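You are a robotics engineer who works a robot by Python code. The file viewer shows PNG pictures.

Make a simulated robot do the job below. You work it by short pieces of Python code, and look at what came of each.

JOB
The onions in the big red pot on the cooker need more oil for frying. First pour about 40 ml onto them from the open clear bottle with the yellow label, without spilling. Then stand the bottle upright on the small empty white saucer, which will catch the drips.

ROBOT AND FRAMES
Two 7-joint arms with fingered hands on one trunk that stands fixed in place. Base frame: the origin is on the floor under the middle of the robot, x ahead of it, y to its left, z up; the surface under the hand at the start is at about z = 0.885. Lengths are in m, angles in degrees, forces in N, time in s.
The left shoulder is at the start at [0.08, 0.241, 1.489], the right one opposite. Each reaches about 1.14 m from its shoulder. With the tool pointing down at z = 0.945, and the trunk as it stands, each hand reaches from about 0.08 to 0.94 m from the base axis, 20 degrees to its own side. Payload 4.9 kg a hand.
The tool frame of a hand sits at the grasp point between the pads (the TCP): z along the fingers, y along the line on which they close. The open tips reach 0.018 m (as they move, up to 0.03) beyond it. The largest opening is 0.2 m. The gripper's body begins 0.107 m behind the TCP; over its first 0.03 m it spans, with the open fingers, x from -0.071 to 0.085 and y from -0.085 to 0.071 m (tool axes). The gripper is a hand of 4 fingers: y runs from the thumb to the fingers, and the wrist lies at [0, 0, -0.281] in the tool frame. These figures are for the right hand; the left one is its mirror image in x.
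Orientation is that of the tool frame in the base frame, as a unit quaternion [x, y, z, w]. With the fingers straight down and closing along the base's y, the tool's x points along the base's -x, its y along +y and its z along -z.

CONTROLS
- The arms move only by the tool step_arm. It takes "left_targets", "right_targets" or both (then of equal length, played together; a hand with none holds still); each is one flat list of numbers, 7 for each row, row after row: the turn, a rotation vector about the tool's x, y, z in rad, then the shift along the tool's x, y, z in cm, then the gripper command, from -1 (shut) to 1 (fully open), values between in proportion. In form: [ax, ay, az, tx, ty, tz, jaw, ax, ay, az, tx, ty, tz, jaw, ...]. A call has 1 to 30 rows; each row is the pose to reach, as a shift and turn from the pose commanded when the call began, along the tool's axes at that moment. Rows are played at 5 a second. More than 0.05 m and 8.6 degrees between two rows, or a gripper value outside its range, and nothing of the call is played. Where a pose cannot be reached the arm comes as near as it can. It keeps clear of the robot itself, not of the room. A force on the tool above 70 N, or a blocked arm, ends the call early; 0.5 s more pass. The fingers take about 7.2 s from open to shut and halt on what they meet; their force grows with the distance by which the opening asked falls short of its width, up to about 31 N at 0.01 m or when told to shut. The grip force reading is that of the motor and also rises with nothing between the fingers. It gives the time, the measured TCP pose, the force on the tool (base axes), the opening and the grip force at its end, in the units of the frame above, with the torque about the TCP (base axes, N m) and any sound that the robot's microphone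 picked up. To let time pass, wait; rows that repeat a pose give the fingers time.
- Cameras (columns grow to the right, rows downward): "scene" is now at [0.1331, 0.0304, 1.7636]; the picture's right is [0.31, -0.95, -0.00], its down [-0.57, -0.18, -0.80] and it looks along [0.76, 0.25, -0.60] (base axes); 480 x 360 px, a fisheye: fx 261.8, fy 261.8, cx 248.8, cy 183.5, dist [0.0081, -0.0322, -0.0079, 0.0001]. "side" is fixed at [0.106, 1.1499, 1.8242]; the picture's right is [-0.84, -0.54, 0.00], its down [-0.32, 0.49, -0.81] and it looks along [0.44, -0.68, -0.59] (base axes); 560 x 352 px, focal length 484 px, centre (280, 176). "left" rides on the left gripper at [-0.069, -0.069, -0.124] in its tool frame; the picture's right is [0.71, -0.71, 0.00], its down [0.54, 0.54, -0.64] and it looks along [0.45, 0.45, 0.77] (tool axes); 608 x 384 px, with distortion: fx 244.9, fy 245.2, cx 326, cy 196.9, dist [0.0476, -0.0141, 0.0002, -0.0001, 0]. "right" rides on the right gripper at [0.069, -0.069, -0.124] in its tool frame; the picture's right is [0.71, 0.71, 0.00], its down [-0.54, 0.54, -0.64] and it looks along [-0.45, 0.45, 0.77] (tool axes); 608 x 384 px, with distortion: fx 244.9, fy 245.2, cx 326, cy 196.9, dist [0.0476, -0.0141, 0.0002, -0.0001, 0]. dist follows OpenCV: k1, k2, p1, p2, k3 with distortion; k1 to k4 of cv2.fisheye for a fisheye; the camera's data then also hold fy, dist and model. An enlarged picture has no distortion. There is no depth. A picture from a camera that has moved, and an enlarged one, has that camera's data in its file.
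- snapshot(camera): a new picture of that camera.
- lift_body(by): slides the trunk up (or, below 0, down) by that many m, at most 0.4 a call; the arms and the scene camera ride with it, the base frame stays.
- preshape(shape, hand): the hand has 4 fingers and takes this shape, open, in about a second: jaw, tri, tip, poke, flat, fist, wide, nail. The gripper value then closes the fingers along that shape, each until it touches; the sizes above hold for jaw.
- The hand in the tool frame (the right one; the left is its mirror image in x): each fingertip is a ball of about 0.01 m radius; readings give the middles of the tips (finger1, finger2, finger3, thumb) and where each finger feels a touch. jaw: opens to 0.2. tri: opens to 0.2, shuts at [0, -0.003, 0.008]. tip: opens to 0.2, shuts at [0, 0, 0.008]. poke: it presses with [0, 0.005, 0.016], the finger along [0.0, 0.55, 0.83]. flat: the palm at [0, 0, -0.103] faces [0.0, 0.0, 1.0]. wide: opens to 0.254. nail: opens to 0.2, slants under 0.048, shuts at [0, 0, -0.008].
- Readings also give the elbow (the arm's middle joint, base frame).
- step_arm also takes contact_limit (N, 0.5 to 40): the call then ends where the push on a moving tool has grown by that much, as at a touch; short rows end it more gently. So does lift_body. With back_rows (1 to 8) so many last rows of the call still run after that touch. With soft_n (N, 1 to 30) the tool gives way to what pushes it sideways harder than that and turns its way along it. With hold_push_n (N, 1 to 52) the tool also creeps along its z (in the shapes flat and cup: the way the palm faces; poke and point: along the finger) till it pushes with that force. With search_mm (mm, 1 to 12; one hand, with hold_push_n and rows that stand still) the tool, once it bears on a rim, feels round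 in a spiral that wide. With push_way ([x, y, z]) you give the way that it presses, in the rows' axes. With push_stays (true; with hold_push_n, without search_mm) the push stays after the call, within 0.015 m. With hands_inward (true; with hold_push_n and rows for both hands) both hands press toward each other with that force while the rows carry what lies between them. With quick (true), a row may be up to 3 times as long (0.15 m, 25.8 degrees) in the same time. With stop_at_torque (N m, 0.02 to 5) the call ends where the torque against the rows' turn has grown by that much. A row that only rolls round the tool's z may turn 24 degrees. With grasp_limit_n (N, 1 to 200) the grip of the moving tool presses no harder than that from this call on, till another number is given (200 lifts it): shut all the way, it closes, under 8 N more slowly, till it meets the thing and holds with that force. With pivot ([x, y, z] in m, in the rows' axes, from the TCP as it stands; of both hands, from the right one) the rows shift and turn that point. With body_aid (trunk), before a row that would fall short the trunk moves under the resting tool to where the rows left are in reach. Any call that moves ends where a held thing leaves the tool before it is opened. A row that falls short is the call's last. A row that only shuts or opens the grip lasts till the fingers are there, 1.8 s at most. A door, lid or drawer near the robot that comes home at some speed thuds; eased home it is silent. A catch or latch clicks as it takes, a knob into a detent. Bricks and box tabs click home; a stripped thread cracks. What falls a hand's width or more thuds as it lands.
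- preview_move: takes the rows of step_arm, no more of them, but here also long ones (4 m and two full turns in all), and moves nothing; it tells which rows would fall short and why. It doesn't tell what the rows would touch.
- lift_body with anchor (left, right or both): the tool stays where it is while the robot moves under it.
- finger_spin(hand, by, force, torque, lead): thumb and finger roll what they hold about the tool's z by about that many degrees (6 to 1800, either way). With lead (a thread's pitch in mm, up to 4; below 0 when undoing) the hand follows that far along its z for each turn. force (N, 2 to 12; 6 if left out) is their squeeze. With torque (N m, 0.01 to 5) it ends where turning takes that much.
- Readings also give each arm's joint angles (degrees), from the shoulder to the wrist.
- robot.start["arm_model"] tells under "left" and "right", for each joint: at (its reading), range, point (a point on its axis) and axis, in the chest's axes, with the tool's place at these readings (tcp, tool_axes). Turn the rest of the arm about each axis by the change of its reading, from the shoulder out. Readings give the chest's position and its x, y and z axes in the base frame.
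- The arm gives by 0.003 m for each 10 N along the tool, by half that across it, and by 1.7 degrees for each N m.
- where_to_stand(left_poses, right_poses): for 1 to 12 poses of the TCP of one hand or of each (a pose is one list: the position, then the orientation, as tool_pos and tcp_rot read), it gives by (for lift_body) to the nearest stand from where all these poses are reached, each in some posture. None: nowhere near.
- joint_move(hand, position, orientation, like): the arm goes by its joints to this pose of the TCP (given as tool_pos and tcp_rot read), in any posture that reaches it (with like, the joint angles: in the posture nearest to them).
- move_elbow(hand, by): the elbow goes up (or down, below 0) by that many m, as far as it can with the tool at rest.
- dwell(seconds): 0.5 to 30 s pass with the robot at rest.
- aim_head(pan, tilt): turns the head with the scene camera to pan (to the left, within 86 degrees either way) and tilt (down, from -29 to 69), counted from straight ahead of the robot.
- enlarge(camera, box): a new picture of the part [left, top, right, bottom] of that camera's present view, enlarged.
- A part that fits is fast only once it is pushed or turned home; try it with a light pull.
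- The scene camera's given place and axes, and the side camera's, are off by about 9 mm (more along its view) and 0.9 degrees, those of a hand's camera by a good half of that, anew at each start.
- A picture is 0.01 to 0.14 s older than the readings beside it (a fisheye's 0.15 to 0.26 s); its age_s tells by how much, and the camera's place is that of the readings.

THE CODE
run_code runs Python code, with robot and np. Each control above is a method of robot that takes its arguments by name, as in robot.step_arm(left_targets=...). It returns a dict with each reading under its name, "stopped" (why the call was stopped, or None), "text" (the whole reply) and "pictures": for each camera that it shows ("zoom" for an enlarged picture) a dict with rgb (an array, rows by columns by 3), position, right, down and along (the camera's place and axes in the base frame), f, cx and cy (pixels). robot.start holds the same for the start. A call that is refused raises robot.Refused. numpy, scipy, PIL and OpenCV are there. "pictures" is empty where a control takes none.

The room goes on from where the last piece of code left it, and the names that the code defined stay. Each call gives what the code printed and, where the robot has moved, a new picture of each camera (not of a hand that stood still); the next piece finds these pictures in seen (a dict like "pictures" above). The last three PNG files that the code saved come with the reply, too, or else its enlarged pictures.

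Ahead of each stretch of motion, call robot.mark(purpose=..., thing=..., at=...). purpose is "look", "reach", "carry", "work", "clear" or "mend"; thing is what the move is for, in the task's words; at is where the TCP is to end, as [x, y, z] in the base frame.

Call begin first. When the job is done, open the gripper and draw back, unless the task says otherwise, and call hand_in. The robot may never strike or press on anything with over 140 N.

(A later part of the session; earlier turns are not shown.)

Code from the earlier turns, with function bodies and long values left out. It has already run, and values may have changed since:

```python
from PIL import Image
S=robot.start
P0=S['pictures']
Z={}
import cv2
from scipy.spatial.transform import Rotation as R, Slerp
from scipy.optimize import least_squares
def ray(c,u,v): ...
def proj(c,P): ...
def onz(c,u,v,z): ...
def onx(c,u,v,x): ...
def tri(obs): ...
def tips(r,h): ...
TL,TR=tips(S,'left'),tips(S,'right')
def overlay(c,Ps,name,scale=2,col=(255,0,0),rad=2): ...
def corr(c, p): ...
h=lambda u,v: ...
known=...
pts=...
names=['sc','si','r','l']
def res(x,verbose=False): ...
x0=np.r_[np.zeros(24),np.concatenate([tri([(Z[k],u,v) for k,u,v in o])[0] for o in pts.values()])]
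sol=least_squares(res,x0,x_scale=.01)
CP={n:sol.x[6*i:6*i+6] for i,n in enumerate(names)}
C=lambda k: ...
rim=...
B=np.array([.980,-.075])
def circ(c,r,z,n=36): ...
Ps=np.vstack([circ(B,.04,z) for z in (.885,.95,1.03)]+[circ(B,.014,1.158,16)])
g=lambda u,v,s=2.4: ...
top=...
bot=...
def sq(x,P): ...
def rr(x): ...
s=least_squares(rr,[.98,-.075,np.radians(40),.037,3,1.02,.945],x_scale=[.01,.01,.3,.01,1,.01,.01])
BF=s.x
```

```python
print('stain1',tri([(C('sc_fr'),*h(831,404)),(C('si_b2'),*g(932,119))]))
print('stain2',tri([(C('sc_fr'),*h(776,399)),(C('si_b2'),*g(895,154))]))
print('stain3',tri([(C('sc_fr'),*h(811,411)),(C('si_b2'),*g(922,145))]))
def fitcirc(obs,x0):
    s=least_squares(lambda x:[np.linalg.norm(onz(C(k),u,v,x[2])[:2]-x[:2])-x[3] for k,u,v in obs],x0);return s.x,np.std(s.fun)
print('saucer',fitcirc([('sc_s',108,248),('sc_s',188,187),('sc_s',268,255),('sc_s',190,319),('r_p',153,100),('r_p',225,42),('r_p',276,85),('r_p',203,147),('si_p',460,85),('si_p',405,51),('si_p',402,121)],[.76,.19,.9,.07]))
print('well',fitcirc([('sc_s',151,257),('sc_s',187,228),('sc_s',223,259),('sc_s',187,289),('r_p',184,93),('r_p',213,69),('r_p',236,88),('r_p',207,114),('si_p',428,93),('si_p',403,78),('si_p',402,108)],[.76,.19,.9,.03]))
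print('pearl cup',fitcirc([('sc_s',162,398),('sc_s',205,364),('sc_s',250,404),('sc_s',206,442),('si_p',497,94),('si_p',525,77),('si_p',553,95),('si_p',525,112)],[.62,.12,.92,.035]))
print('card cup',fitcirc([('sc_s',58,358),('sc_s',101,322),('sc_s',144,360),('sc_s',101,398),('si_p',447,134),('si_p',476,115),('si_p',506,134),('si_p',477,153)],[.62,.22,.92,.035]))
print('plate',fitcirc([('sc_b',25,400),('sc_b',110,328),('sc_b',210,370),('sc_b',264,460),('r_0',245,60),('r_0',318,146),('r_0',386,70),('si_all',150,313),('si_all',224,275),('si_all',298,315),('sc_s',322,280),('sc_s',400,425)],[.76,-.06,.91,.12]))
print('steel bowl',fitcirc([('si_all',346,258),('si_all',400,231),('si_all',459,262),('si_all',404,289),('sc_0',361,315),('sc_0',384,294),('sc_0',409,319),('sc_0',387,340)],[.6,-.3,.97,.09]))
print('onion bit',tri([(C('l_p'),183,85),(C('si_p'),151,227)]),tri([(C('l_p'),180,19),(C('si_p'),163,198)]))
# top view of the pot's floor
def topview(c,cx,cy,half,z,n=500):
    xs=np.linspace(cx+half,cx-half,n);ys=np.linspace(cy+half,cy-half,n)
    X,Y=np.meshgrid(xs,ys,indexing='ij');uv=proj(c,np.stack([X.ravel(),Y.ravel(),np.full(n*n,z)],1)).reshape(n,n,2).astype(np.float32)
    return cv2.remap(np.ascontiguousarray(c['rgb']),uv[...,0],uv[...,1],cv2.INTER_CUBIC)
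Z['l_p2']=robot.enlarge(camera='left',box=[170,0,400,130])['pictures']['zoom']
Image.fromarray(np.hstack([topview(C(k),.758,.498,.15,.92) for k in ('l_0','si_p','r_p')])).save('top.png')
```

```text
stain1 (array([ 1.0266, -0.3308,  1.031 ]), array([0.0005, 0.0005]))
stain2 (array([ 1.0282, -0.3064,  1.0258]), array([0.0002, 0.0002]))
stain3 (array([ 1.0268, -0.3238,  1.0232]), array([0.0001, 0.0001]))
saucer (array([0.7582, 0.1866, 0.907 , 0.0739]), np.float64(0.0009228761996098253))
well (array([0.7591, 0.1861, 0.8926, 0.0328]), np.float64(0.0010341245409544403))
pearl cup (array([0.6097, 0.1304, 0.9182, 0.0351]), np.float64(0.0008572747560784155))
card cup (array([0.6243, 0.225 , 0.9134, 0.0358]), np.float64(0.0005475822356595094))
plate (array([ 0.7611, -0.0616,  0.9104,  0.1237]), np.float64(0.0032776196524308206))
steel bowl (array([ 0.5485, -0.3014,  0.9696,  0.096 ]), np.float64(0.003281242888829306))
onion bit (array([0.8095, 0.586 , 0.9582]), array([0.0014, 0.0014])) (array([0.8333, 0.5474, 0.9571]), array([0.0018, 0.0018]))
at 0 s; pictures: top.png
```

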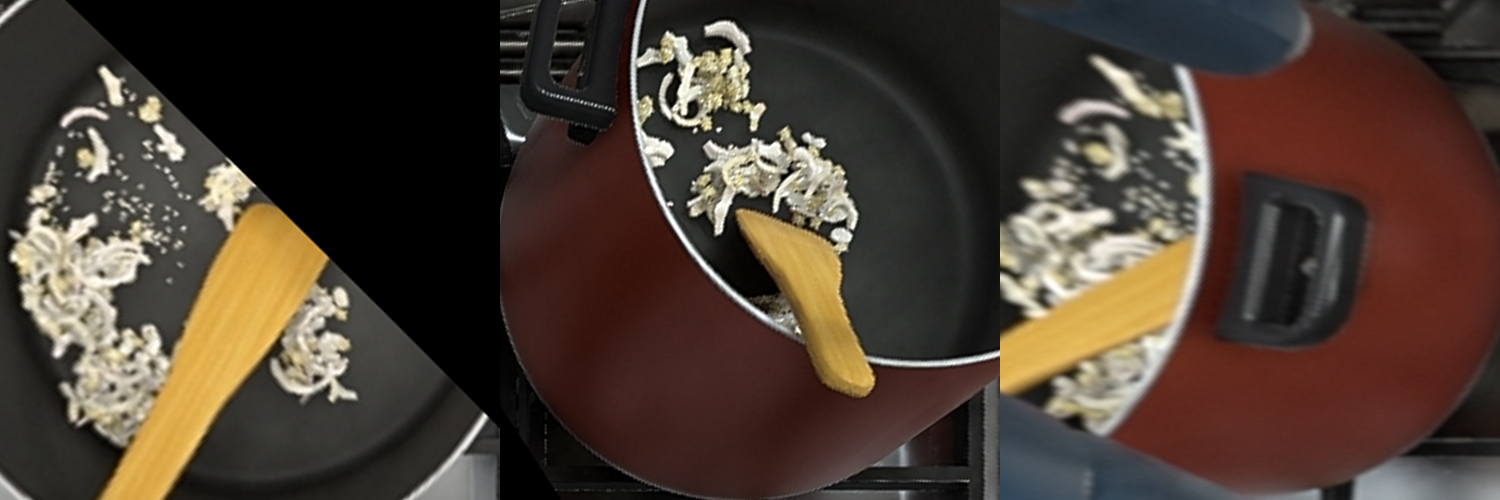

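```python
print('tile cross',tri([(C('sc_fr'),*h(652,521)),(C('si_b2'),*g(839,440))]), tri([(C('sc_fr'),*h(843,92)),(C('si_f'),*h(606,77))]))
AM=S['arm_model']['right']
def fk(q,r=S):
    T=np.eye(4);pts=[]
    for i in range(7):
        p=np.array(AM['point'][i]);a=np.array(AM['axis'][i]);a=a/np.linalg.norm(a)
        pts.append(T[:3,:3]@p+T[:3,3])
        M=np.eye(4);M[:3,:3]=R.from_rotvec(a*np.radians(q[i]-AM['at'][i])).as_matrix();M[:3,3]=p-M[:3,:3]@p
        T=T@M
    CA=np.array(r['chest axes']).T;c=np.array(r['chest position'])
    return c+CA@(T[:3,:3]@np.array(AM['tcp'])+T[:3,3]),R.from_matrix(CA@T[:3,:3]@np.array(AM['tool_axes']).T),np.array(pts)@CA.T+c
lo,hi=np.array(AM['range']).T
def ik(p,rot,q0):
    q0=np.clip(q0,lo+.1,hi-.1)
    def f(q):
        a,b,_=fk(q);return np.r_[(a-p)*1000,np.degrees((b*rot.inv()).as_rotvec())*3,(q-q0)*.03]
    s=least_squares(f,q0,bounds=(lo,hi));return s.x,np.linalg.norm(s.fun[:6])
def side_rot(psi,pitch,tilt=0):
    z=np.array([1.,0,0]);rt=np.array([0,-1.,0]);dn=np.array([0,0,-1.])
    R0=R.from_matrix(np.stack([(rt+dn)/2**.5,(dn-rt)/2**.5,z],1))
    return R.from_euler('z',psi,degrees=True)*R.from_euler('x',-tilt,degrees=True)*R.from_euler('y',pitch,degrees=True)*R0
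cmd=[np.array([.7293,-.0712,1.2636]),R.from_quat([0,1,0,0])]
def rows(path):
    out=[]
    for p,r,j in path:
        out+=list((cmd[1].inv()*r).as_rotvec())+list(cmd[1].inv().apply(p-cmd[0])*100)+[j]
    return [float(x) for x in out]
def steps(path):
    pp=[(cmd[0],cmd[1],0)]+path
    return max(np.linalg.norm(a[0]-b[0]) for a,b in zip(pp,pp[1:])),max(np.degrees((a[1].inv()*b[1]).magnitude()) for a,b in zip(pp,pp[1:]))
LOG=[]
def go(path,**k):
    global last
    r=robot.step_arm(right_targets=rows(path),**k);last=r;LOG.append(r)
    if r['stopped']: print('STOPPED',r['stopped']);cmd[:]=[np.array(r['right_tool_pos']),R.from_quat(r['right_tcp_rot'])]
    else: cmd[:]=[path[-1][0].copy(),path[-1][1]]
    return r
sm=lambda t:(lambda t:t*t*(3-2*t))(np.clip(t,0,1))
PSI,PIT=29,5
Rg=side_rot(PSI,PIT);zg=Rg.apply([0,0,1])
Pg=np.array([.9806,-.0746,1.002])-.014*zg
Ppre=Pg-.095*zg+[0,0,.015]
def bez(P,t):
    P=[np.array(p,float) for p in P]
    while len(P)>1: P=[a*(1-t)+b*t for a,b in zip(P,P[1:])]
    return P[0]
N=24;sl=Slerp([0,1],R.concatenate([cmd[1],Rg]))
path1=[(bez([cmd[0],cmd[0]+[.01,-.04,-.09],Ppre-.07*zg+[0,0,.03],Ppre],sm(t)),sl(sm(t)),1-.38*sm(t)) for t in np.arange(1,N+1)/N]
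print(steps(path1),Ppre,Pg)
q=np.array(S['right_joint angles'])
for p,r,j in path1:
    q,e=ik(p,r,q);rr_=.01+.05*(j+1);tp=p+r.apply([[rr_,0,.015],[0,rr_,.015],[-rr_,0,.015],[0,-rr_,.015]])
    print(q.round(0),round(e,1),fk(q)[2][3].round(2),tp[:,0].max().round(3),tp[:,2].min().round(3))
for p,r in [(Pg,Rg),(np.array([.87,.15,1.15]),side_rot(29,PIT,0)),(np.array([.85,.3,1.15]),side_rot(29,PIT,45)),(np.array([.84,.34,1.14]),side_rot(29,PIT,92)),(np.array([.75,.18,1.01]),side_rot(35,PIT,0))]:
    q,e=ik(p,r,q);print(p,q.round(0),round(e,1),fk(q)[2][3].round(2))
print(robot.preview_move(right_targets=rows(path1))['text'])
```

```text
tile cross (array([ 1.0348, -0.2769,  0.9147]), array([0.0004, 0.0004])) (array([ 1.0369, -0.2797,  1.2135]), array([0.0005, 0.0005]))
(np.float64(0.020588361478585775), np.float64(6.7252682385539195)) [ 0.8856 -0.1272  1.0265] [ 0.9684 -0.0814  1.0032]
[  23.   74.  -64.   89.   71. -115.  -32.] 0.0 [ 0.49 -0.37  1.38] 0.839 1.246
[  23.   74.  -64.   90.   70. -114.  -33.] 0.0 [ 0.49 -0.38  1.38] 0.84 1.24
[  25.   73.  -65.   92.   69. -113.  -34.] 0.0 [ 0.49 -0.39  1.37] 0.841 1.23
[  26.   72.  -67.   95.   66. -111.  -35.] 0.0 [ 0.48 -0.4   1.37] 0.842 1.216
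[  28.   71.  -69.   98.   63. -109.  -37.] 0.0 [ 0.48 -0.41  1.36] 0.843 1.199
[  30.   70.  -71.  101.   60. -106.  -39.] 0.0 [ 0.47 -0.42  1.35] 0.845 1.18
[  32.   69.  -73.  104.   55. -102.  -42.] 0.0 [ 0.46 -0.43  1.34] 0.847 1.159
[ 35.  68. -77. 107.  50. -98. -44.] 0.0 [ 0.44 -0.45  1.33] 0.849 1.137
[ 38.  67. -80. 110.  45. -93. -47.] 0.0 [ 0.43 -0.46  1.32] 0.852 1.115
[ 41.  65. -84. 111.  39. -87. -50.] 0.0 [ 0.41 -0.48  1.31] 0.854 1.092
[ 44.  64. -88. 113.  33. -81. -53.] 0.0 [ 0.4  -0.49  1.29] 0.856 1.07
[ 47.  62. -92. 113.  26. -74. -55.] 0.0 [ 0.38 -0.5   1.28] 0.859 1.05
[ 50.  61. -96. 112.  20. -66. -57.] 0.0 [ 0.36 -0.51  1.27] 0.861 1.031
[ 53.  59. -99. 110.  13. -58. -59.] 0.0 [ 0.34 -0.52  1.25] 0.868 1.014
[  55.   57. -101.  107.    7.  -50.  -60.] 0.0 [ 0.33 -0.52  1.24] 0.881 1.0
[  56.   55. -103.  104.    0.  -42.  -61.] 0.0 [ 0.32 -0.52  1.23] 0.892 0.989
[  57.   53. -103.  100.   -6.  -34.  -61.] 0.0 [ 0.3  -0.51  1.21] 0.903 0.979
[  58.   49. -102.   96.  -12.  -26.  -62.] 0.0 [ 0.29 -0.5   1.19] 0.911 0.973
[ 58.  46. -99.  92. -18. -19. -63.] 0.0 [ 0.28 -0.49  1.17] 0.919 0.968
[ 57.  43. -96.  88. -22. -12. -65.] 0.0 [ 0.28 -0.47  1.16] 0.925 0.965
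[ 56.  40. -93.  85. -26.  -6. -67.] 0.0 [ 0.27 -0.45  1.14] 0.929 0.963
[ 55.  37. -89.  82. -28.  -2. -68.] 0.0 [ 0.27 -0.44  1.13] 0.932 0.962
[ 54.  36. -87.  81. -29.   1. -70.] 0.0 [ 0.27 -0.43  1.13] 0.934 0.961
[ 54.  36. -86.  80. -29.   2. -70.] 0.0 [ 0.27 -0.43  1.13] 0.935 0.961
[ 0.9684 -0.0814  1.0032] [ 28.  36. -60.  58. -25.  10. -80.] 0.1 [ 0.34 -0.34  1.14]
[0.87 0.15 1.15] [ 18.  34. -65.  87. -21. -26. -84.] 0.0 [ 0.34 -0.29  1.13]
[0.85 0.3  1.15] [ -2.  46. -71.  73. -40. -42. -96.] 0.0 [ 0.41 -0.19  1.19]
[0.84 0.34 1.14] [  -8.   54.  -82.   65.  -44.  -50. -125.] 0.0 [ 0.43 -0.15  1.23]
[0.75 0.18 1.01] [ 19.  12. -59.  86. -26.  -9. -98.] 0.0 [ 0.2  -0.24  1.06]
every row is in reach
right fingertips at the last pose, as now bent (base frame): [[0.923, -0.195, 0.951], [0.848, -0.06, 0.951], [0.86, -0.054, 1.104], [0.935, -0.189, 1.105]]
at 0 s; pictures: scene, side
```

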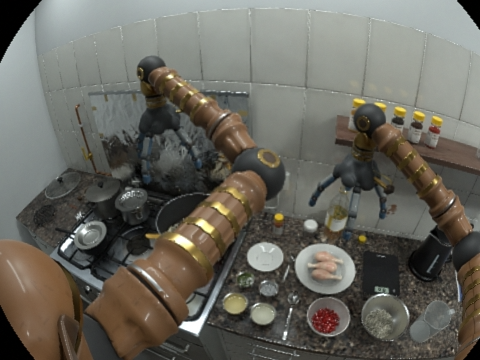

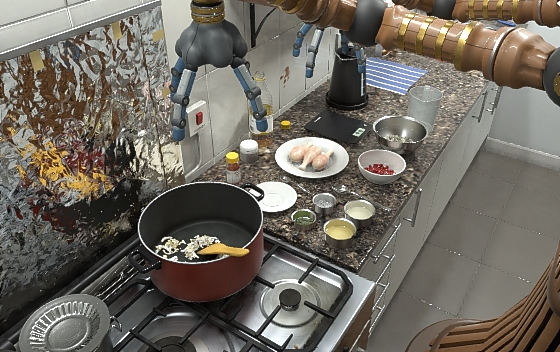

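```python
PSI,PIT=27,5
Rg=side_rot(PSI,PIT);zg=Rg.apply([0,0,1])
Pg=np.array([.9806,-.0746,1.002])-.014*zg
Ppre=Pg-.085*zg+[0,0,.02]
JO=.56
N=25;sl=Slerp([0,1],R.concatenate([cmd[1],Rg]))
path1=[(bez([cmd[0],cmd[0]+[.01,-.04,-.09],Ppre-.07*zg+[0,0,.03],Ppre],sm(t)),sl(sm(t)),1-(1-JO)*sm(t*1.2)) for t in np.arange(1,N+1)/N]
robot.mark(purpose='reach',thing='open clear bottle with the yellow label',at=Pg.tolist())
r=go(path1);print(r['text']);print(cmd[0],cmd[1].as_quat())
```

```text
time_s: 6.1
left_tool_pos: [0.6846, 0.4926, 1.3654]
left_tcp_rot: [0.0, 1.0, 0.0, -0.001]
left_wrist_force: [0.6, -0.6, 0.1]
left_torque: [0.0, -0.01, -0.02]
left_gripper_width: 0.2001
left_grasp_force: 0.1
left_shape: jaw
left_fingertips: [[-0.1102, 0.0011, 0.0075], [0.0003, 0.1108, 0.0075], [0.1095, 0.0003, 0.0079], [0.0001, -0.1103, 0.0083]]
left_joint angles: [-16.4, 85.9, 64.5, 90.0, -85.3, -115.5, 18.4]
left_elbow: [0.5189, 0.1507, 1.4751]
right_tool_pos: [0.8908, -0.1202, 1.0322]
right_tcp_rot: [-0.433, 0.597, -0.107, 0.667]
right_wrist_force: [0.2, 0.4, 0.6]
right_torque: [-0.04, -0.01, -0.01]
right_gripper_width: 0.1569
right_grasp_force: 0.0
right_shape: jaw
right_fingertips: [[0.0887, -0.0003, 0.0091], [0.0002, 0.0872, 0.0083], [-0.0878, -0.0007, 0.0088], [-0.0003, -0.0881, 0.0086]]
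right_joint angles: [53.4, 35.9, -87.4, 82.1, -55.0, -3.0, -43.9]
right_elbow: [0.2724, -0.4268, 1.1277]
right joints allow a turn about the tool's z of: [360.0, -190.0]
trunk travel left (down, up): [-0.507, 0.333]
chest position: [0.0074, -0.0005, 1.4889]
chest axes: [[1.0, 0.0, -0.005], [0.0, 1.0, 0.0003], [0.005, -0.0003, 1.0]]
head pan, tilt: [17.9, 36.3]
[ 0.8927 -0.1194  1.0306] [-0.4334  0.5965 -0.1057  0.6673]
at 6 s; pictures: scene, right, side
```

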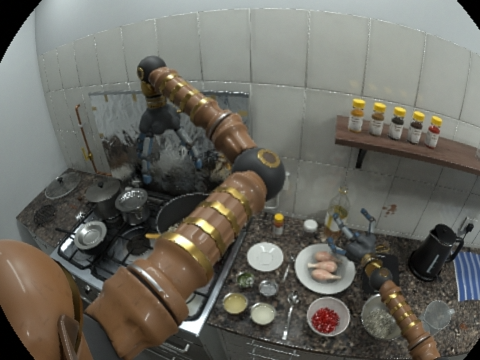

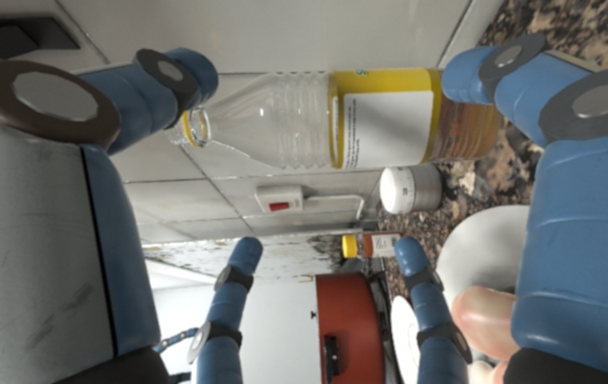

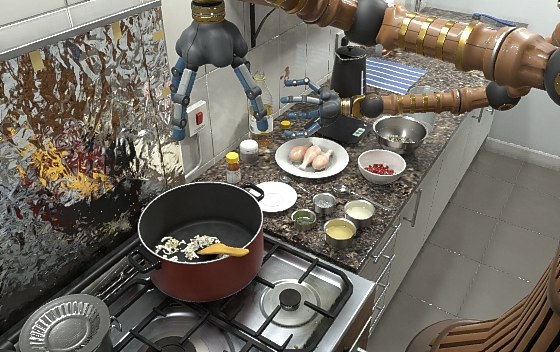

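```python
Z['r_1']=seen['right'];R1=last
Z['r_1a']=robot.enlarge(camera='right',box=[160,40,380,200])['pictures']['zoom']
Z['r_1b']=robot.enlarge(camera='right',box=[320,50,520,190])['pictures']['zoom']
Z['sc_1']=robot.enlarge(camera='scene',box=[305,178,385,258])['pictures']['zoom']
def sect(x,z,scale=1,n=48):
    a=np.linspace(0,2*np.pi,n,endpoint=False);r=x[3]*scale/(abs(np.cos(a))**x[4]+abs(np.sin(a))**x[4])**(1/x[4])
    return np.stack([x[0]+r*np.cos(a+x[2]),x[1]+r*np.sin(a+x[2]),np.full(n,z)],1)
Ps=np.vstack([sect(BF,z) for z in (.89,BF[6],BF[5],1.06)]+[circ(BF,.014,1.158,16),tips(R1,'right')])
for k in ['r_1a','r_1b','sc_1']: overlay(C(k),Ps,k+'.png',scale=2.4,rad=2)
```

```text
at 6 s; pictures: r_1a.png, r_1b.png, sc_1.png
```

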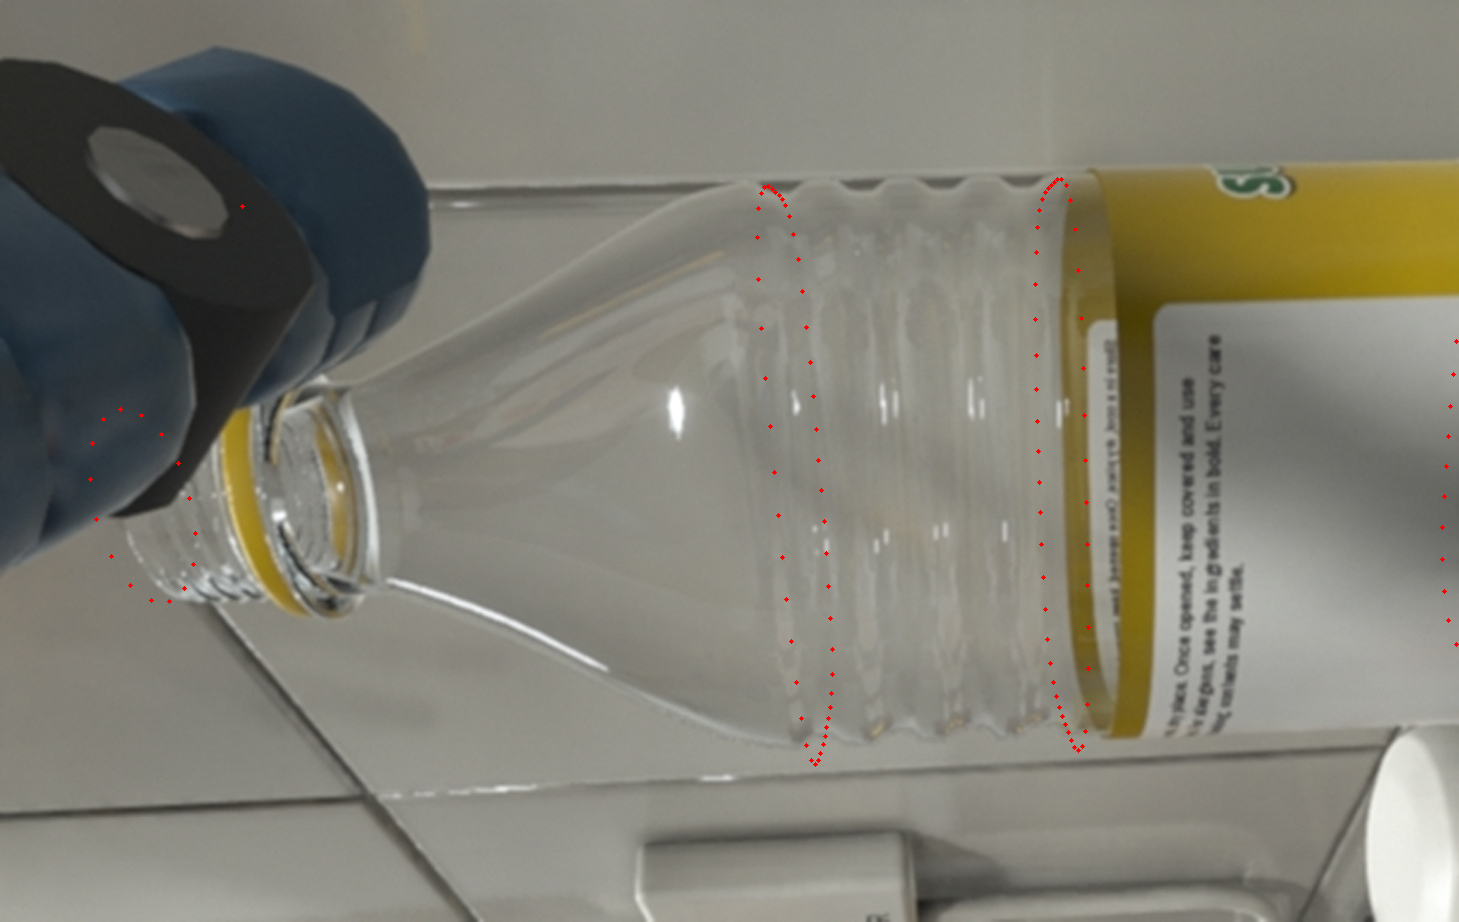

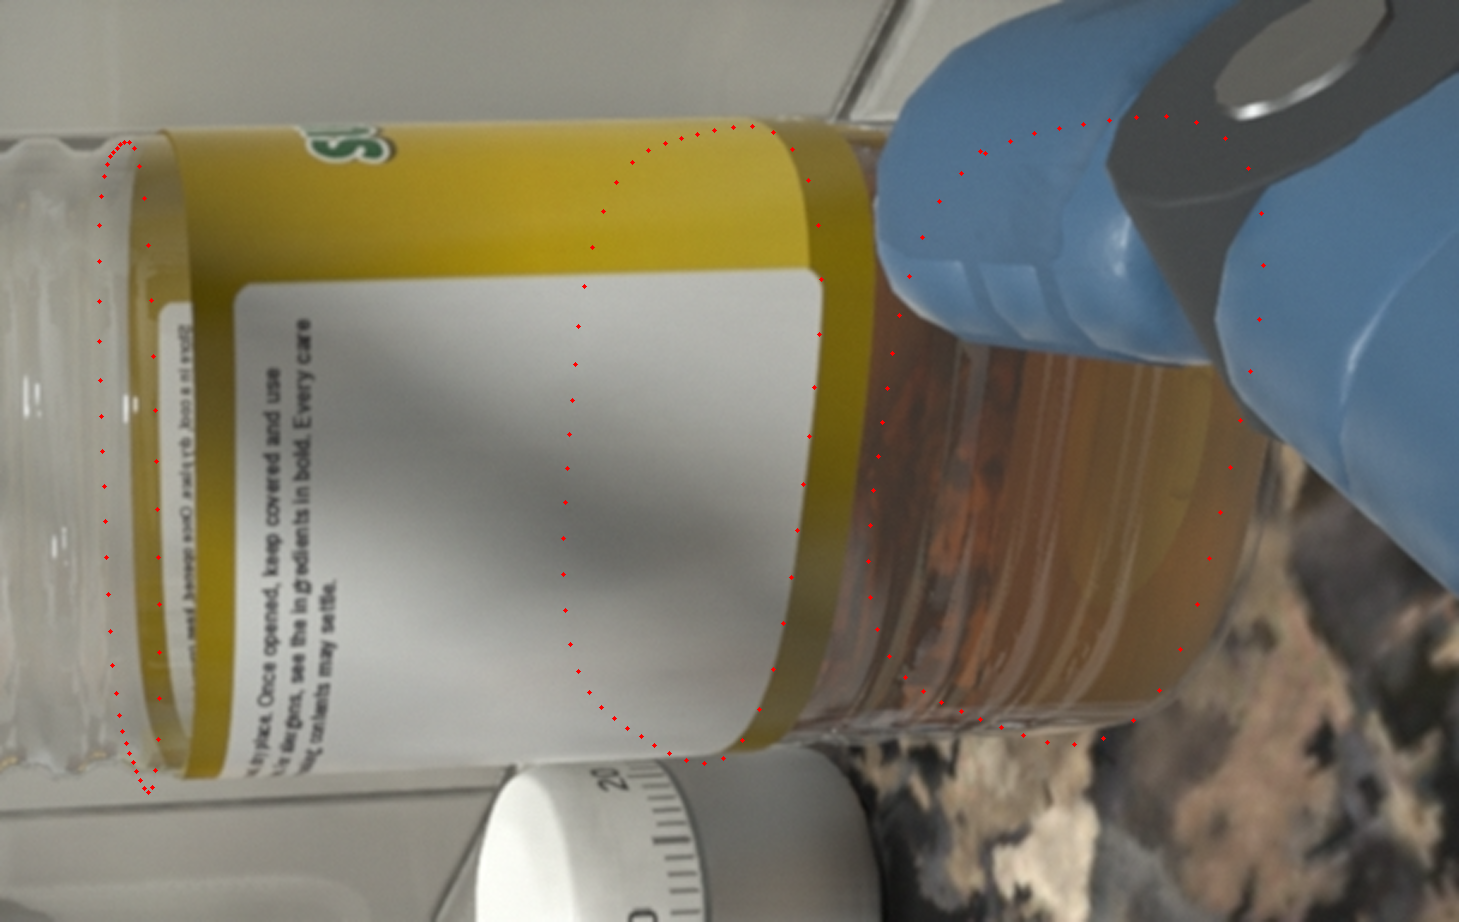

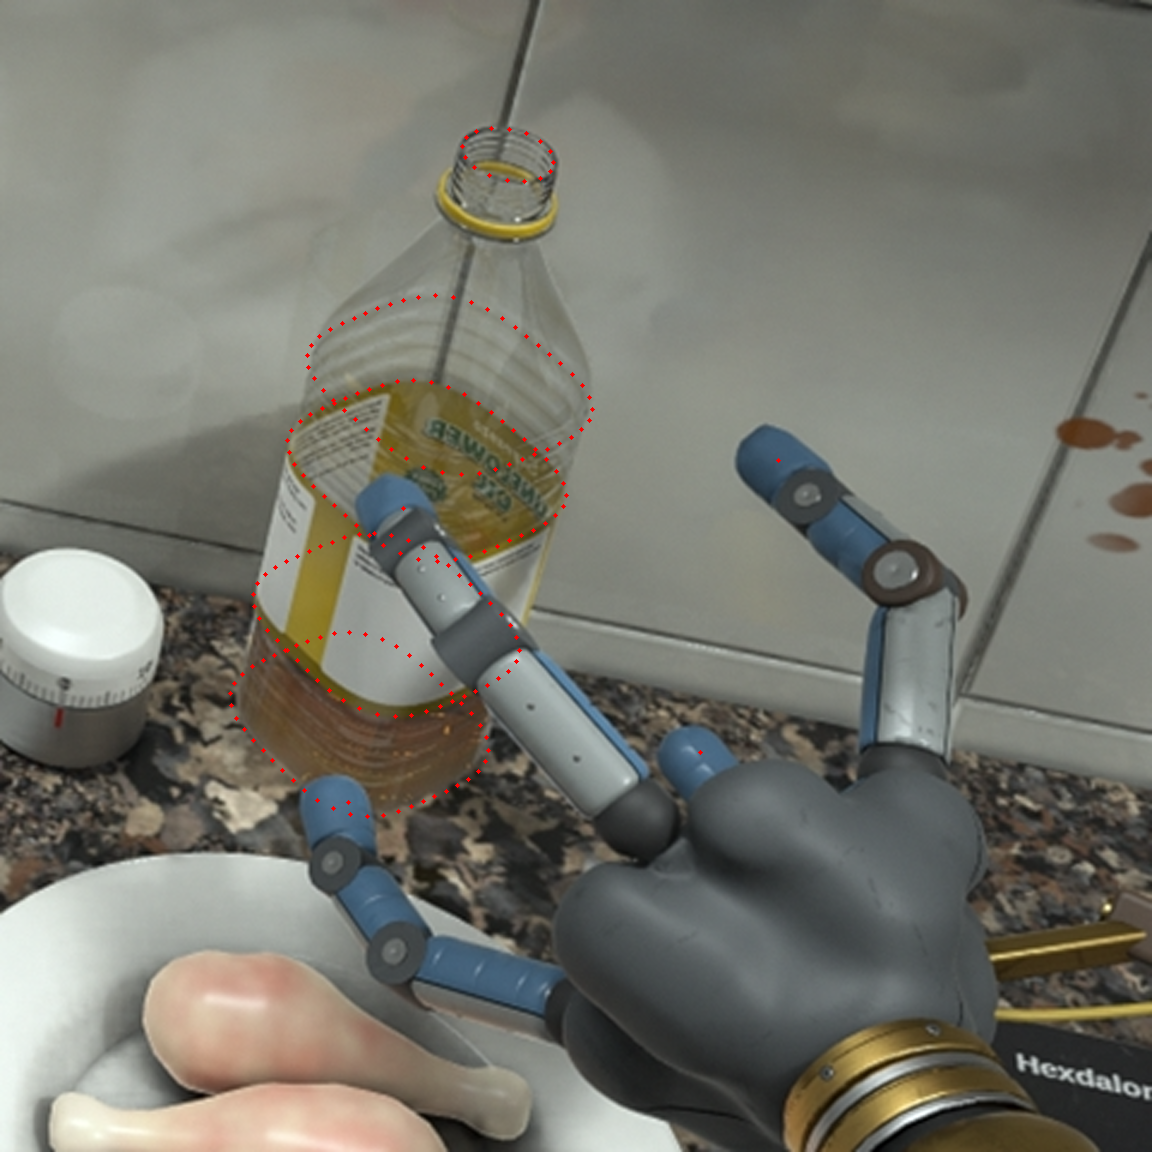

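```python
Z['r_1c']=robot.enlarge(camera='right',box=[240,150,460,300])['pictures']['zoom']
Z['r_1d']=robot.enlarge(camera='right',box=[410,95,512,170])['pictures']['zoom']
Z['si_1']=robot.enlarge(camera='side',box=[235,100,295,140])['pictures']['zoom']
for k in ['r_1c','r_1d','si_1']: overlay(C(k),None,k+'.png',scale=2)
```

```text
at 6 s; pictures: r_1c.png, r_1d.png, si_1.png
```

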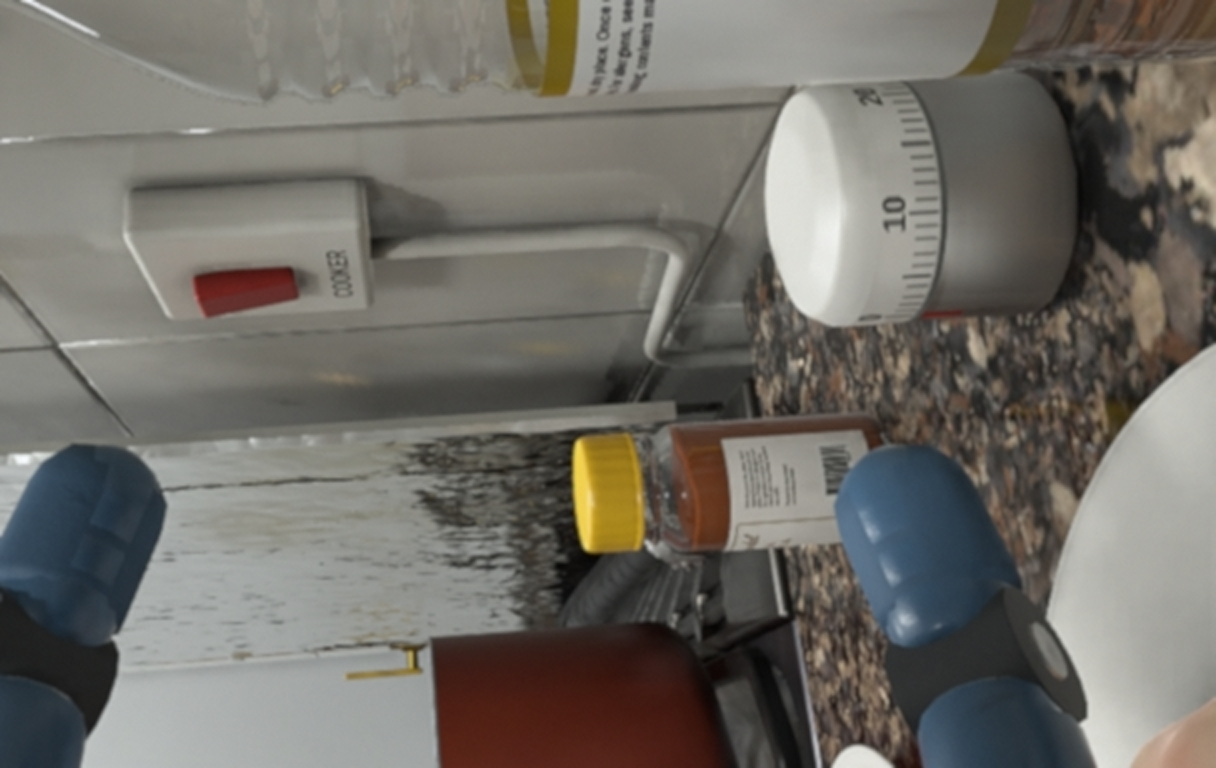

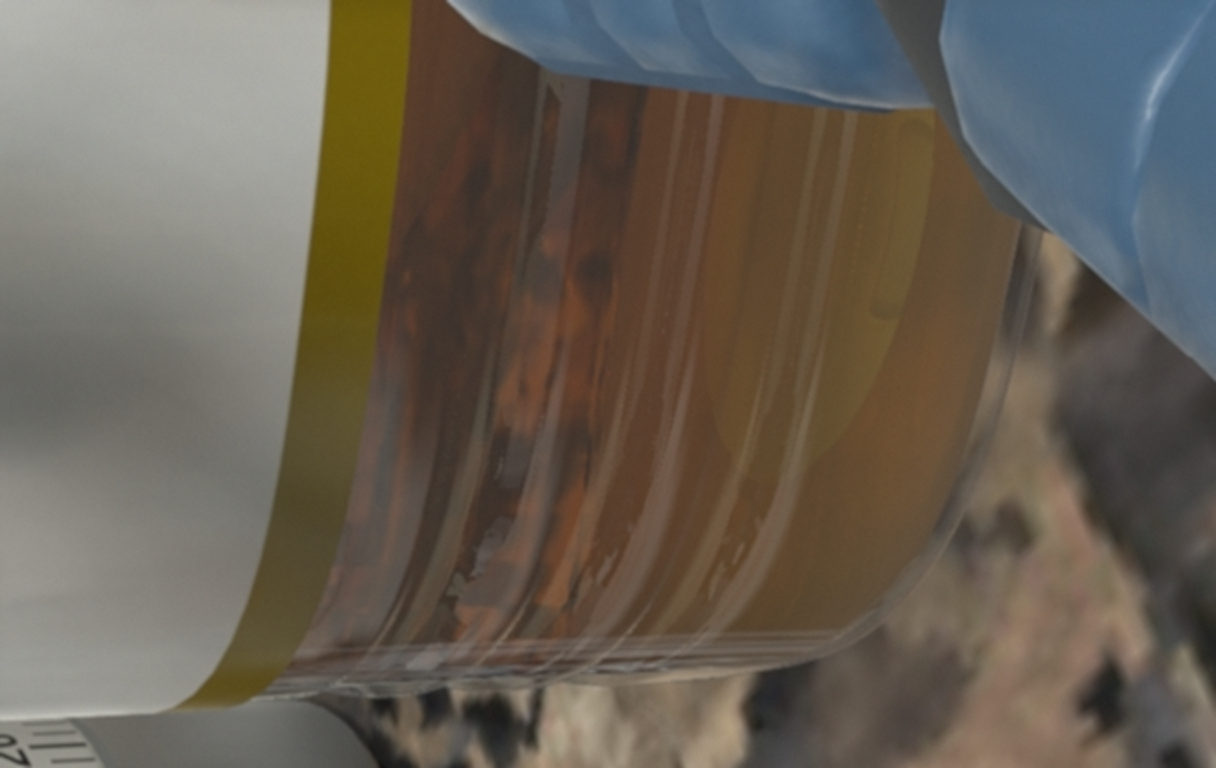

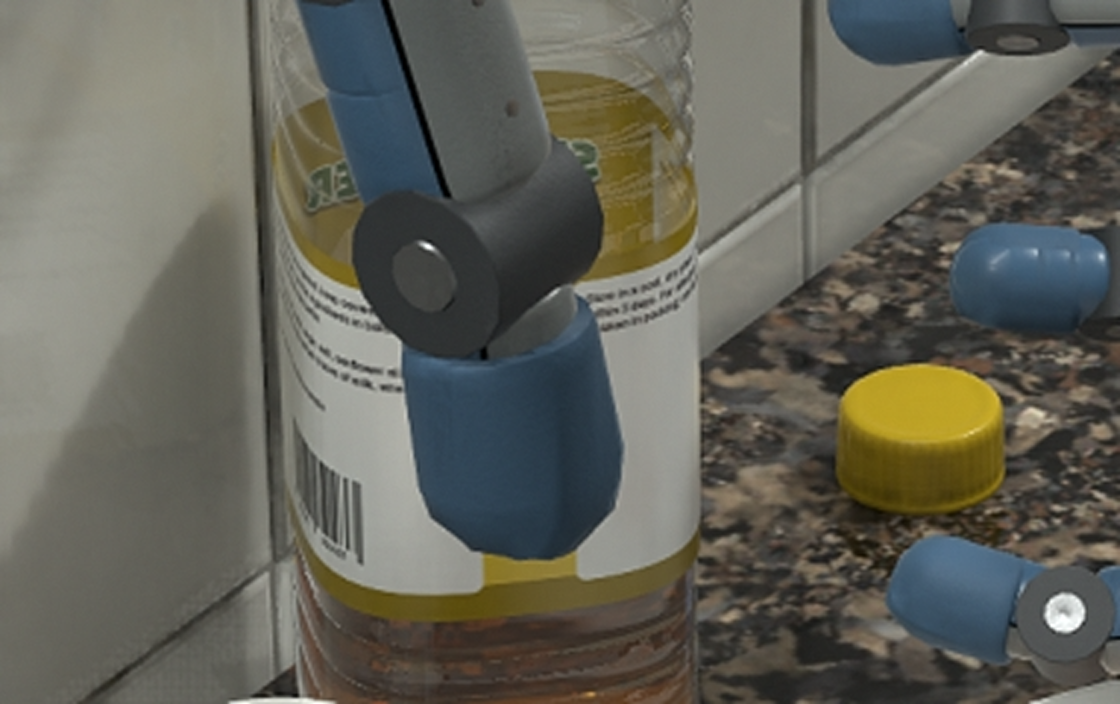

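```python
print(robot.snapshot(camera='right')['text'])
pts['ring'].append(('r_1a',*g(283,500)));pts['spice'].append(('r_1c',*h(585,495)));pts['timer'].append(('r_1c',*h(800,203)));pts['switch'].append(('r_1c',*h(248,297)))
pts['ring'].append(('sc_1',*g(498,198)));pts['mouth']=[('sc_1',*g(508,155)),('si_b2',*g(645,68)),('r_b',209,319)]
T1=tips(R1,'right')
known+=[('sc_1',*g(768,456),T1[3]),('sc_1',*g(390,506),T1[2]),('sc_1',*g(334,804),T1[1]),('sc_1',*g(690,756),T1[0]),('si_1',*h(998,277),T1[1]) ][:4]
top2=top+[('r_1a',*g(*p)) for p in [(1100,185),(1114,260),(1120,400),(1121,550),(1118,690),(1062,260),(1062,400),(1066,550),(1076,680)]]
bot2=bot+[('r_1b',*g(*p)) for p in [(860,150),(875,260),(868,400),(852,520),(828,650),(795,730)]]
sil=[('r_1b',*g(*p)) for p in [(200,130),(750,118),(220,779),(720,755)]]
def silres(x,c,u,v):
    o,d=ray(c,u,v);n=np.array([-d[1],d[0]]);n/=np.linalg.norm(n);a=np.arctan2(n[1],n[0])-x[2];q=x[4]/(x[4]-1)
    return abs(n@(x[:2]-o[:2]))-x[3]*(abs(np.cos(a))**q+abs(np.sin(a))**q)**(1/q)
npt=24+3*len(pts)
def res2(x):
    cp={n:x[6*i:6*i+6] for i,n in enumerate(names)};b=x[npt:]
    cc=lambda k:corr(Z[k],cp[k.split('_')[0]])
    r=list(res(x[:npt]))
    for L,z in((top2,b[5]),(bot2,b[6])):
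        cache={}
        for k,u,v in L:
            if k not in cache: cache[k]=proj(cc(k),sect(b,z,n=120))
            A=cache[k];Bv=np.roll(A,-1,0)-A;t=np.clip((([u,v]-A)*Bv).sum(1)/(Bv*Bv).sum(1),0,1)
            D=A+t[:,None]*Bv-[u,v];i=np.argmin((D*D).sum(1))
            r.append((D[i,0]*Bv[i,1]-D[i,1]*Bv[i,0])/np.linalg.norm(Bv[i])/Z[k]['f']/.002)
    r+=[silres(b,cc(k),u,v)/.0005 for k,u,v in sil]
    return np.array(r)
sol2=least_squares(res2,np.r_[sol.x,BF],x_scale=np.r_[np.full(npt,.01),[.01,.01,.3,.01,1,.01,.01]],loss='soft_l1',max_nfev=40)
CP={n:sol2.x[6*i:6*i+6] for i,n in enumerate(names)};BF=sol2.x[npt:]
for n in names: print(n,np.degrees(CP[n][:3]),CP[n][3:])
print(BF,np.degrees(BF[2]),np.std(sol2.fun))
for j,nm in enumerate(pts): print(nm,sol2.x[24+3*j:27+3*j])
print('wall',tri([(C('sc_fr'),*h(652,521)),(C('si_b2'),*g(839,440))]))
print('pot',fitcirc(rim,[.75,.45,1.08,.15]))
```

```text
taken
sc [-0.4406 -0.4904  0.712 ] [-0.0074 -0.0016 -0.0118]
si [-0.105   0.0753 -0.1598] [-0.0027 -0.002   0.0031]
r [0.2588 0.0088 0.0882] [-0.0018 -0.0036  0.0089]
l [ 0.0995  0.1094 -0.1171] [ 0.0027 -0.0011  0.0005]
[ 0.9819 -0.0774  0.794   0.0402  3.3483  1.0183  0.94  ] 45.49536184575256 0.5591697506272834
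cap [ 0.9683 -0.2204  0.9008]
timer [0.9587 0.0287 0.9425]
mouth [ 0.9814 -0.0774  1.1553]
ring [ 0.9803 -0.0782  1.1388]
saucer [0.7592 0.1832 0.8888]
spice [0.9187 0.1698 0.9864]
spat [0.5631 0.5754 1.1007]
burner [0.5152 0.4689 0.879 ]
switch [1.0116 0.201  1.104 ]
card [0.6236 0.2237 0.9119]
wall (array([ 1.0382, -0.2821,  0.9109]), array([0.0005, 0.0005]))
pot (array([0.7594, 0.4963, 1.0407, 0.1501]), np.float64(0.001490415213466707))
at 6 s; pictures: none, as the robot has not moved
```

```python
Pg=np.array([.9815,-.0765,.9955])-.005*zg
N=9;p0=cmd[0].copy()
path=[(bez([p0,Pg-.04*zg,Pg],sm(t)),Rg,JO) for t in np.arange(1,N+1)/N]
robot.mark(purpose='reach',thing='open clear bottle with the yellow label',at=Pg.tolist())
r=go(path)
def show(r): print('\n'.join(l for l in r['text'].split('\n') if not l.startswith(('left_','trunk','chest','head'))))
show(r);print(cmd[0]);print(tips(r,'right'))
Z['sc_2']=robot.enlarge(camera='scene',box=[305,178,385,258])['pictures']['zoom']
Z['si_2']=robot.enlarge(camera='side',box=[215,66,335,146])['pictures']['zoom']
```

```text
time_s: 8.9
right_tool_pos: [0.977, -0.0798, 0.9991]
right_tcp_rot: [-0.433, 0.597, -0.107, 0.667]
right_wrist_force: [0.8, 0.5, 0.2]
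right_torque: [0.01, 0.0, -0.03]
right_gripper_width: 0.1569
right_grasp_force: 0.0
right_shape: jaw
right_fingertips: [[0.0887, -0.0003, 0.0091], [0.0002, 0.0872, 0.0083], [-0.0878, -0.0007, 0.0088], [-0.0003, -0.0881, 0.0086]]
right_joint angles: [20.7, 31.0, -44.3, 58.5, -53.9, 11.0, -61.2]
right_elbow: [0.3296, -0.3035, 1.1213]
right joints allow a turn about the tool's z of: [320.0, -120.0]
[ 0.9771 -0.0788  0.9959]
[[ 1.0087 -0.1344  0.9361]
 [ 0.9518 -0.0237  0.9367]
 [ 0.9619 -0.0184  1.0606]
 [ 1.0175 -0.1288  1.0607]]
at 9 s; pictures: scene, right, side, 032_zoom.png, 033_zoom.png
```

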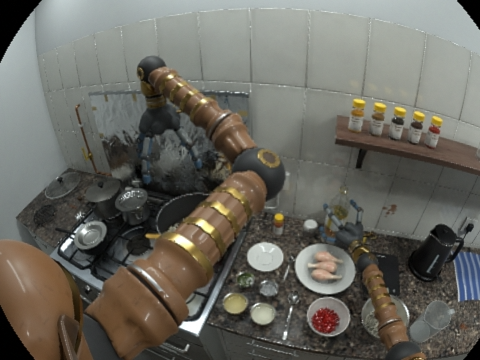

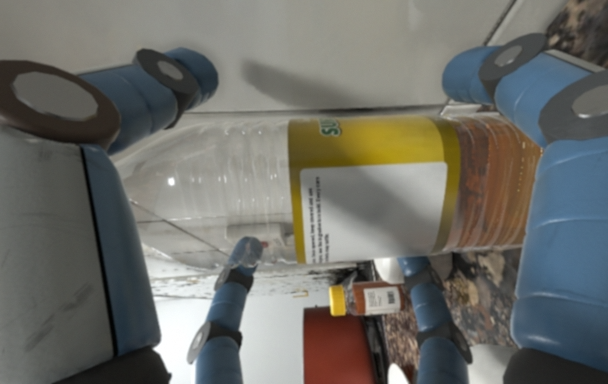

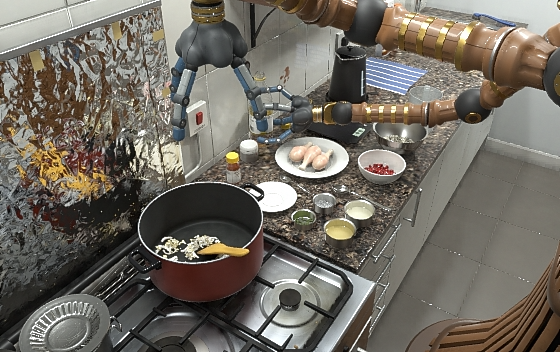

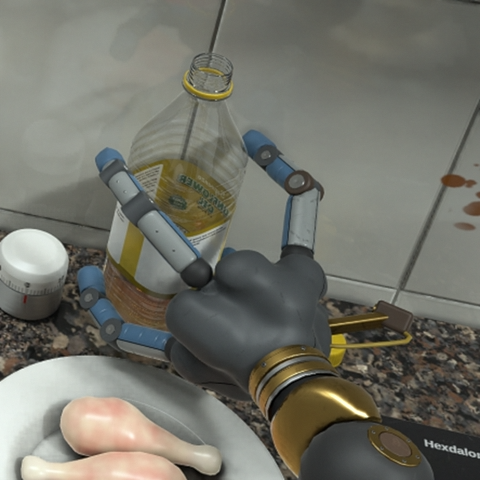

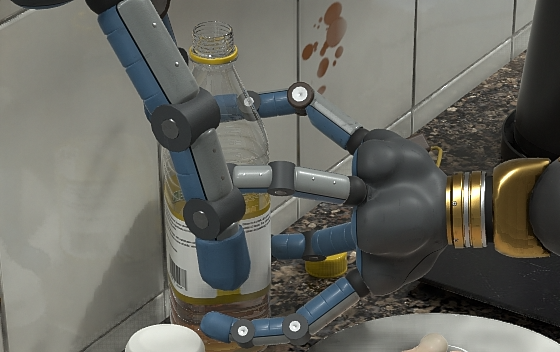

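```python
Z['r_2']=seen['right'];R2=last
robot.mark(purpose='reach',thing='open clear bottle with the yellow label',at=Pg.tolist())
r=go([(Pg,Rg,-1)]*2,grasp_limit_n=20);show(r)
Z['sc_3']=robot.enlarge(camera='scene',box=[305,178,385,258])['pictures']['zoom']
Z['si_3']=robot.enlarge(camera='side',box=[215,66,335,146])['pictures']['zoom']
```

```text
time_s: 11.8
right_tool_pos: [0.9757, -0.0798, 0.998]
right_tcp_rot: [-0.432, 0.598, -0.106, 0.667]
right_wrist_force: [-0.8, 0.5, -0.6]
right_mean force: [-0.01, -0.09, 0.01]
right_torque: [0.02, 0.03, 0.0]
right_gripper_width: 0.1057
right_grasp_force: 20.0
right_shape: jaw
right_fingertips: [[0.0618, -0.0043, 0.0065], [-0.0033, 0.0575, 0.0072], [-0.0586, 0.0049, 0.0066], [0.0002, -0.063, 0.0065]]
right_touch: [[0.0573, 0.0006, 0.0055], [-0.0002, 0.0522, 0.0084], [-0.0552, 0.0003, 0.0074], [-0.0055, -0.0596, 0.0044]]
right_joint angles: [20.7, 30.9, -44.2, 58.4, -53.9, 11.1, -61.3]
right_elbow: [0.3296, -0.3035, 1.1213]
right joints allow a turn about the tool's z of: [320.0, -120.0]
at 12 s; pictures: scene, right, side, 036_zoom.png, 037_zoom.png
```

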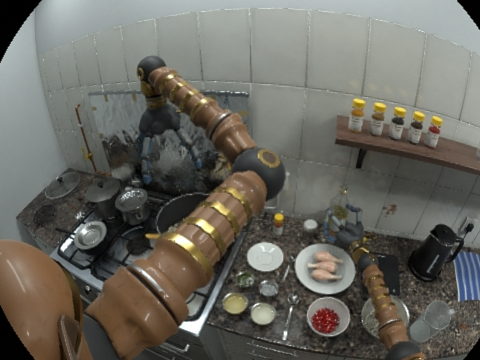

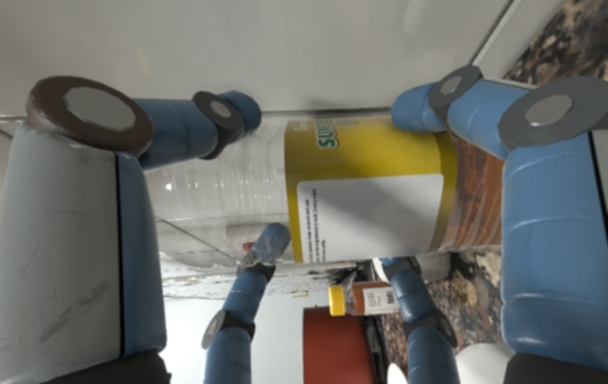

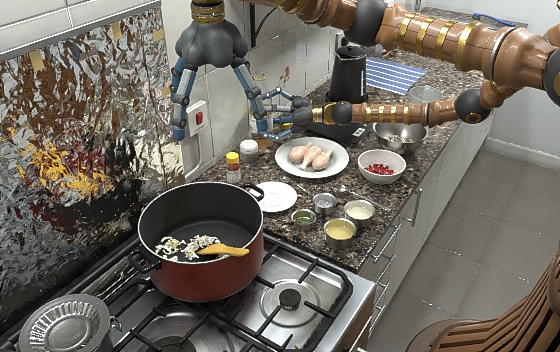

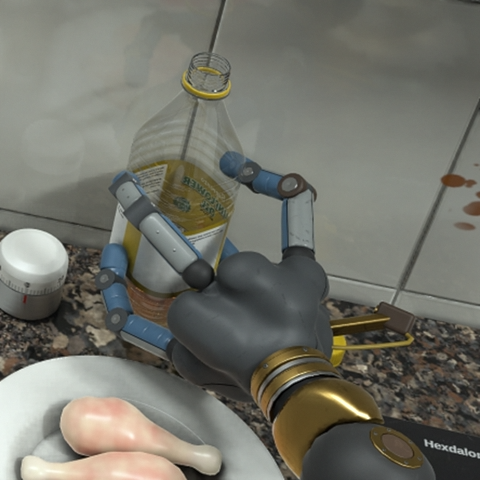

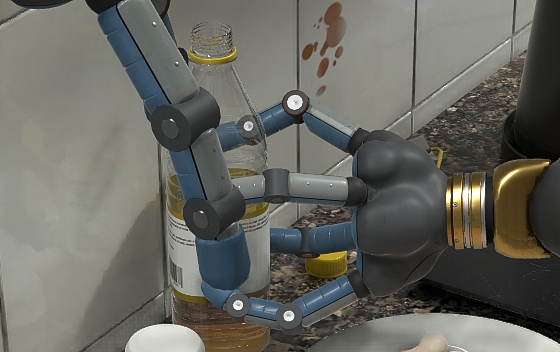

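```python
Z['r_3']=seen['right'];R3=last
Z['r_3z']=robot.enlarge(camera='right',box=[150,80,510,307])['pictures']['zoom']
Pl=np.array([.912,-.02,1.135]);N=13
path=[(bez([Pg,Pg+[-.012,0,.07],Pl+[.02,-.045,-.012],Pl],sm(t)),Rg,-1) for t in np.arange(1,N+1)/N]
Ppour=np.array([.858,.308,1.128])
robot.mark(purpose='carry',thing='oil bottle, to the big red pot',at=Ppour.tolist())
r=go(path);show(r)
Z['r_4z']=robot.enlarge(camera='right',box=[150,80,510,307])['pictures']['zoom']
Image.fromarray(np.vstack([Z['r_3z']['rgb'],Z['r_4z']['rgb']])).save('cmp.png')
```

```text
time_s: 15.6
right_tool_pos: [0.9099, -0.0206, 1.1352]
right_tcp_rot: [-0.433, 0.597, -0.106, 0.667]
right_wrist_force: [0.2, -0.1, -3.3]
right_torque: [-0.05, 0.0, 0.0]
right_gripper_width: 0.1054
right_grasp_force: 20.1
right_shape: jaw
right_fingertips: [[0.0625, -0.0027, 0.0077], [-0.0033, 0.0575, 0.0072], [-0.059, 0.0044, 0.0074], [0.0002, -0.063, 0.0065]]
right_touch: [[0.0574, 0.0023, 0.0063], [0.0012, 0.054, 0.0082], [-0.0559, -0.0007, 0.0075], [-0.0046, -0.0589, 0.0044]]
right_joint angles: [41.5, 54.2, -96.1, 90.2, -34.9, -25.3, -44.1]
right_elbow: [0.3755, -0.4501, 1.2237]
right joints allow a turn about the tool's z of: [350.0, -190.0]
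at 16 s; pictures: scene, right, side, cmp.png
```

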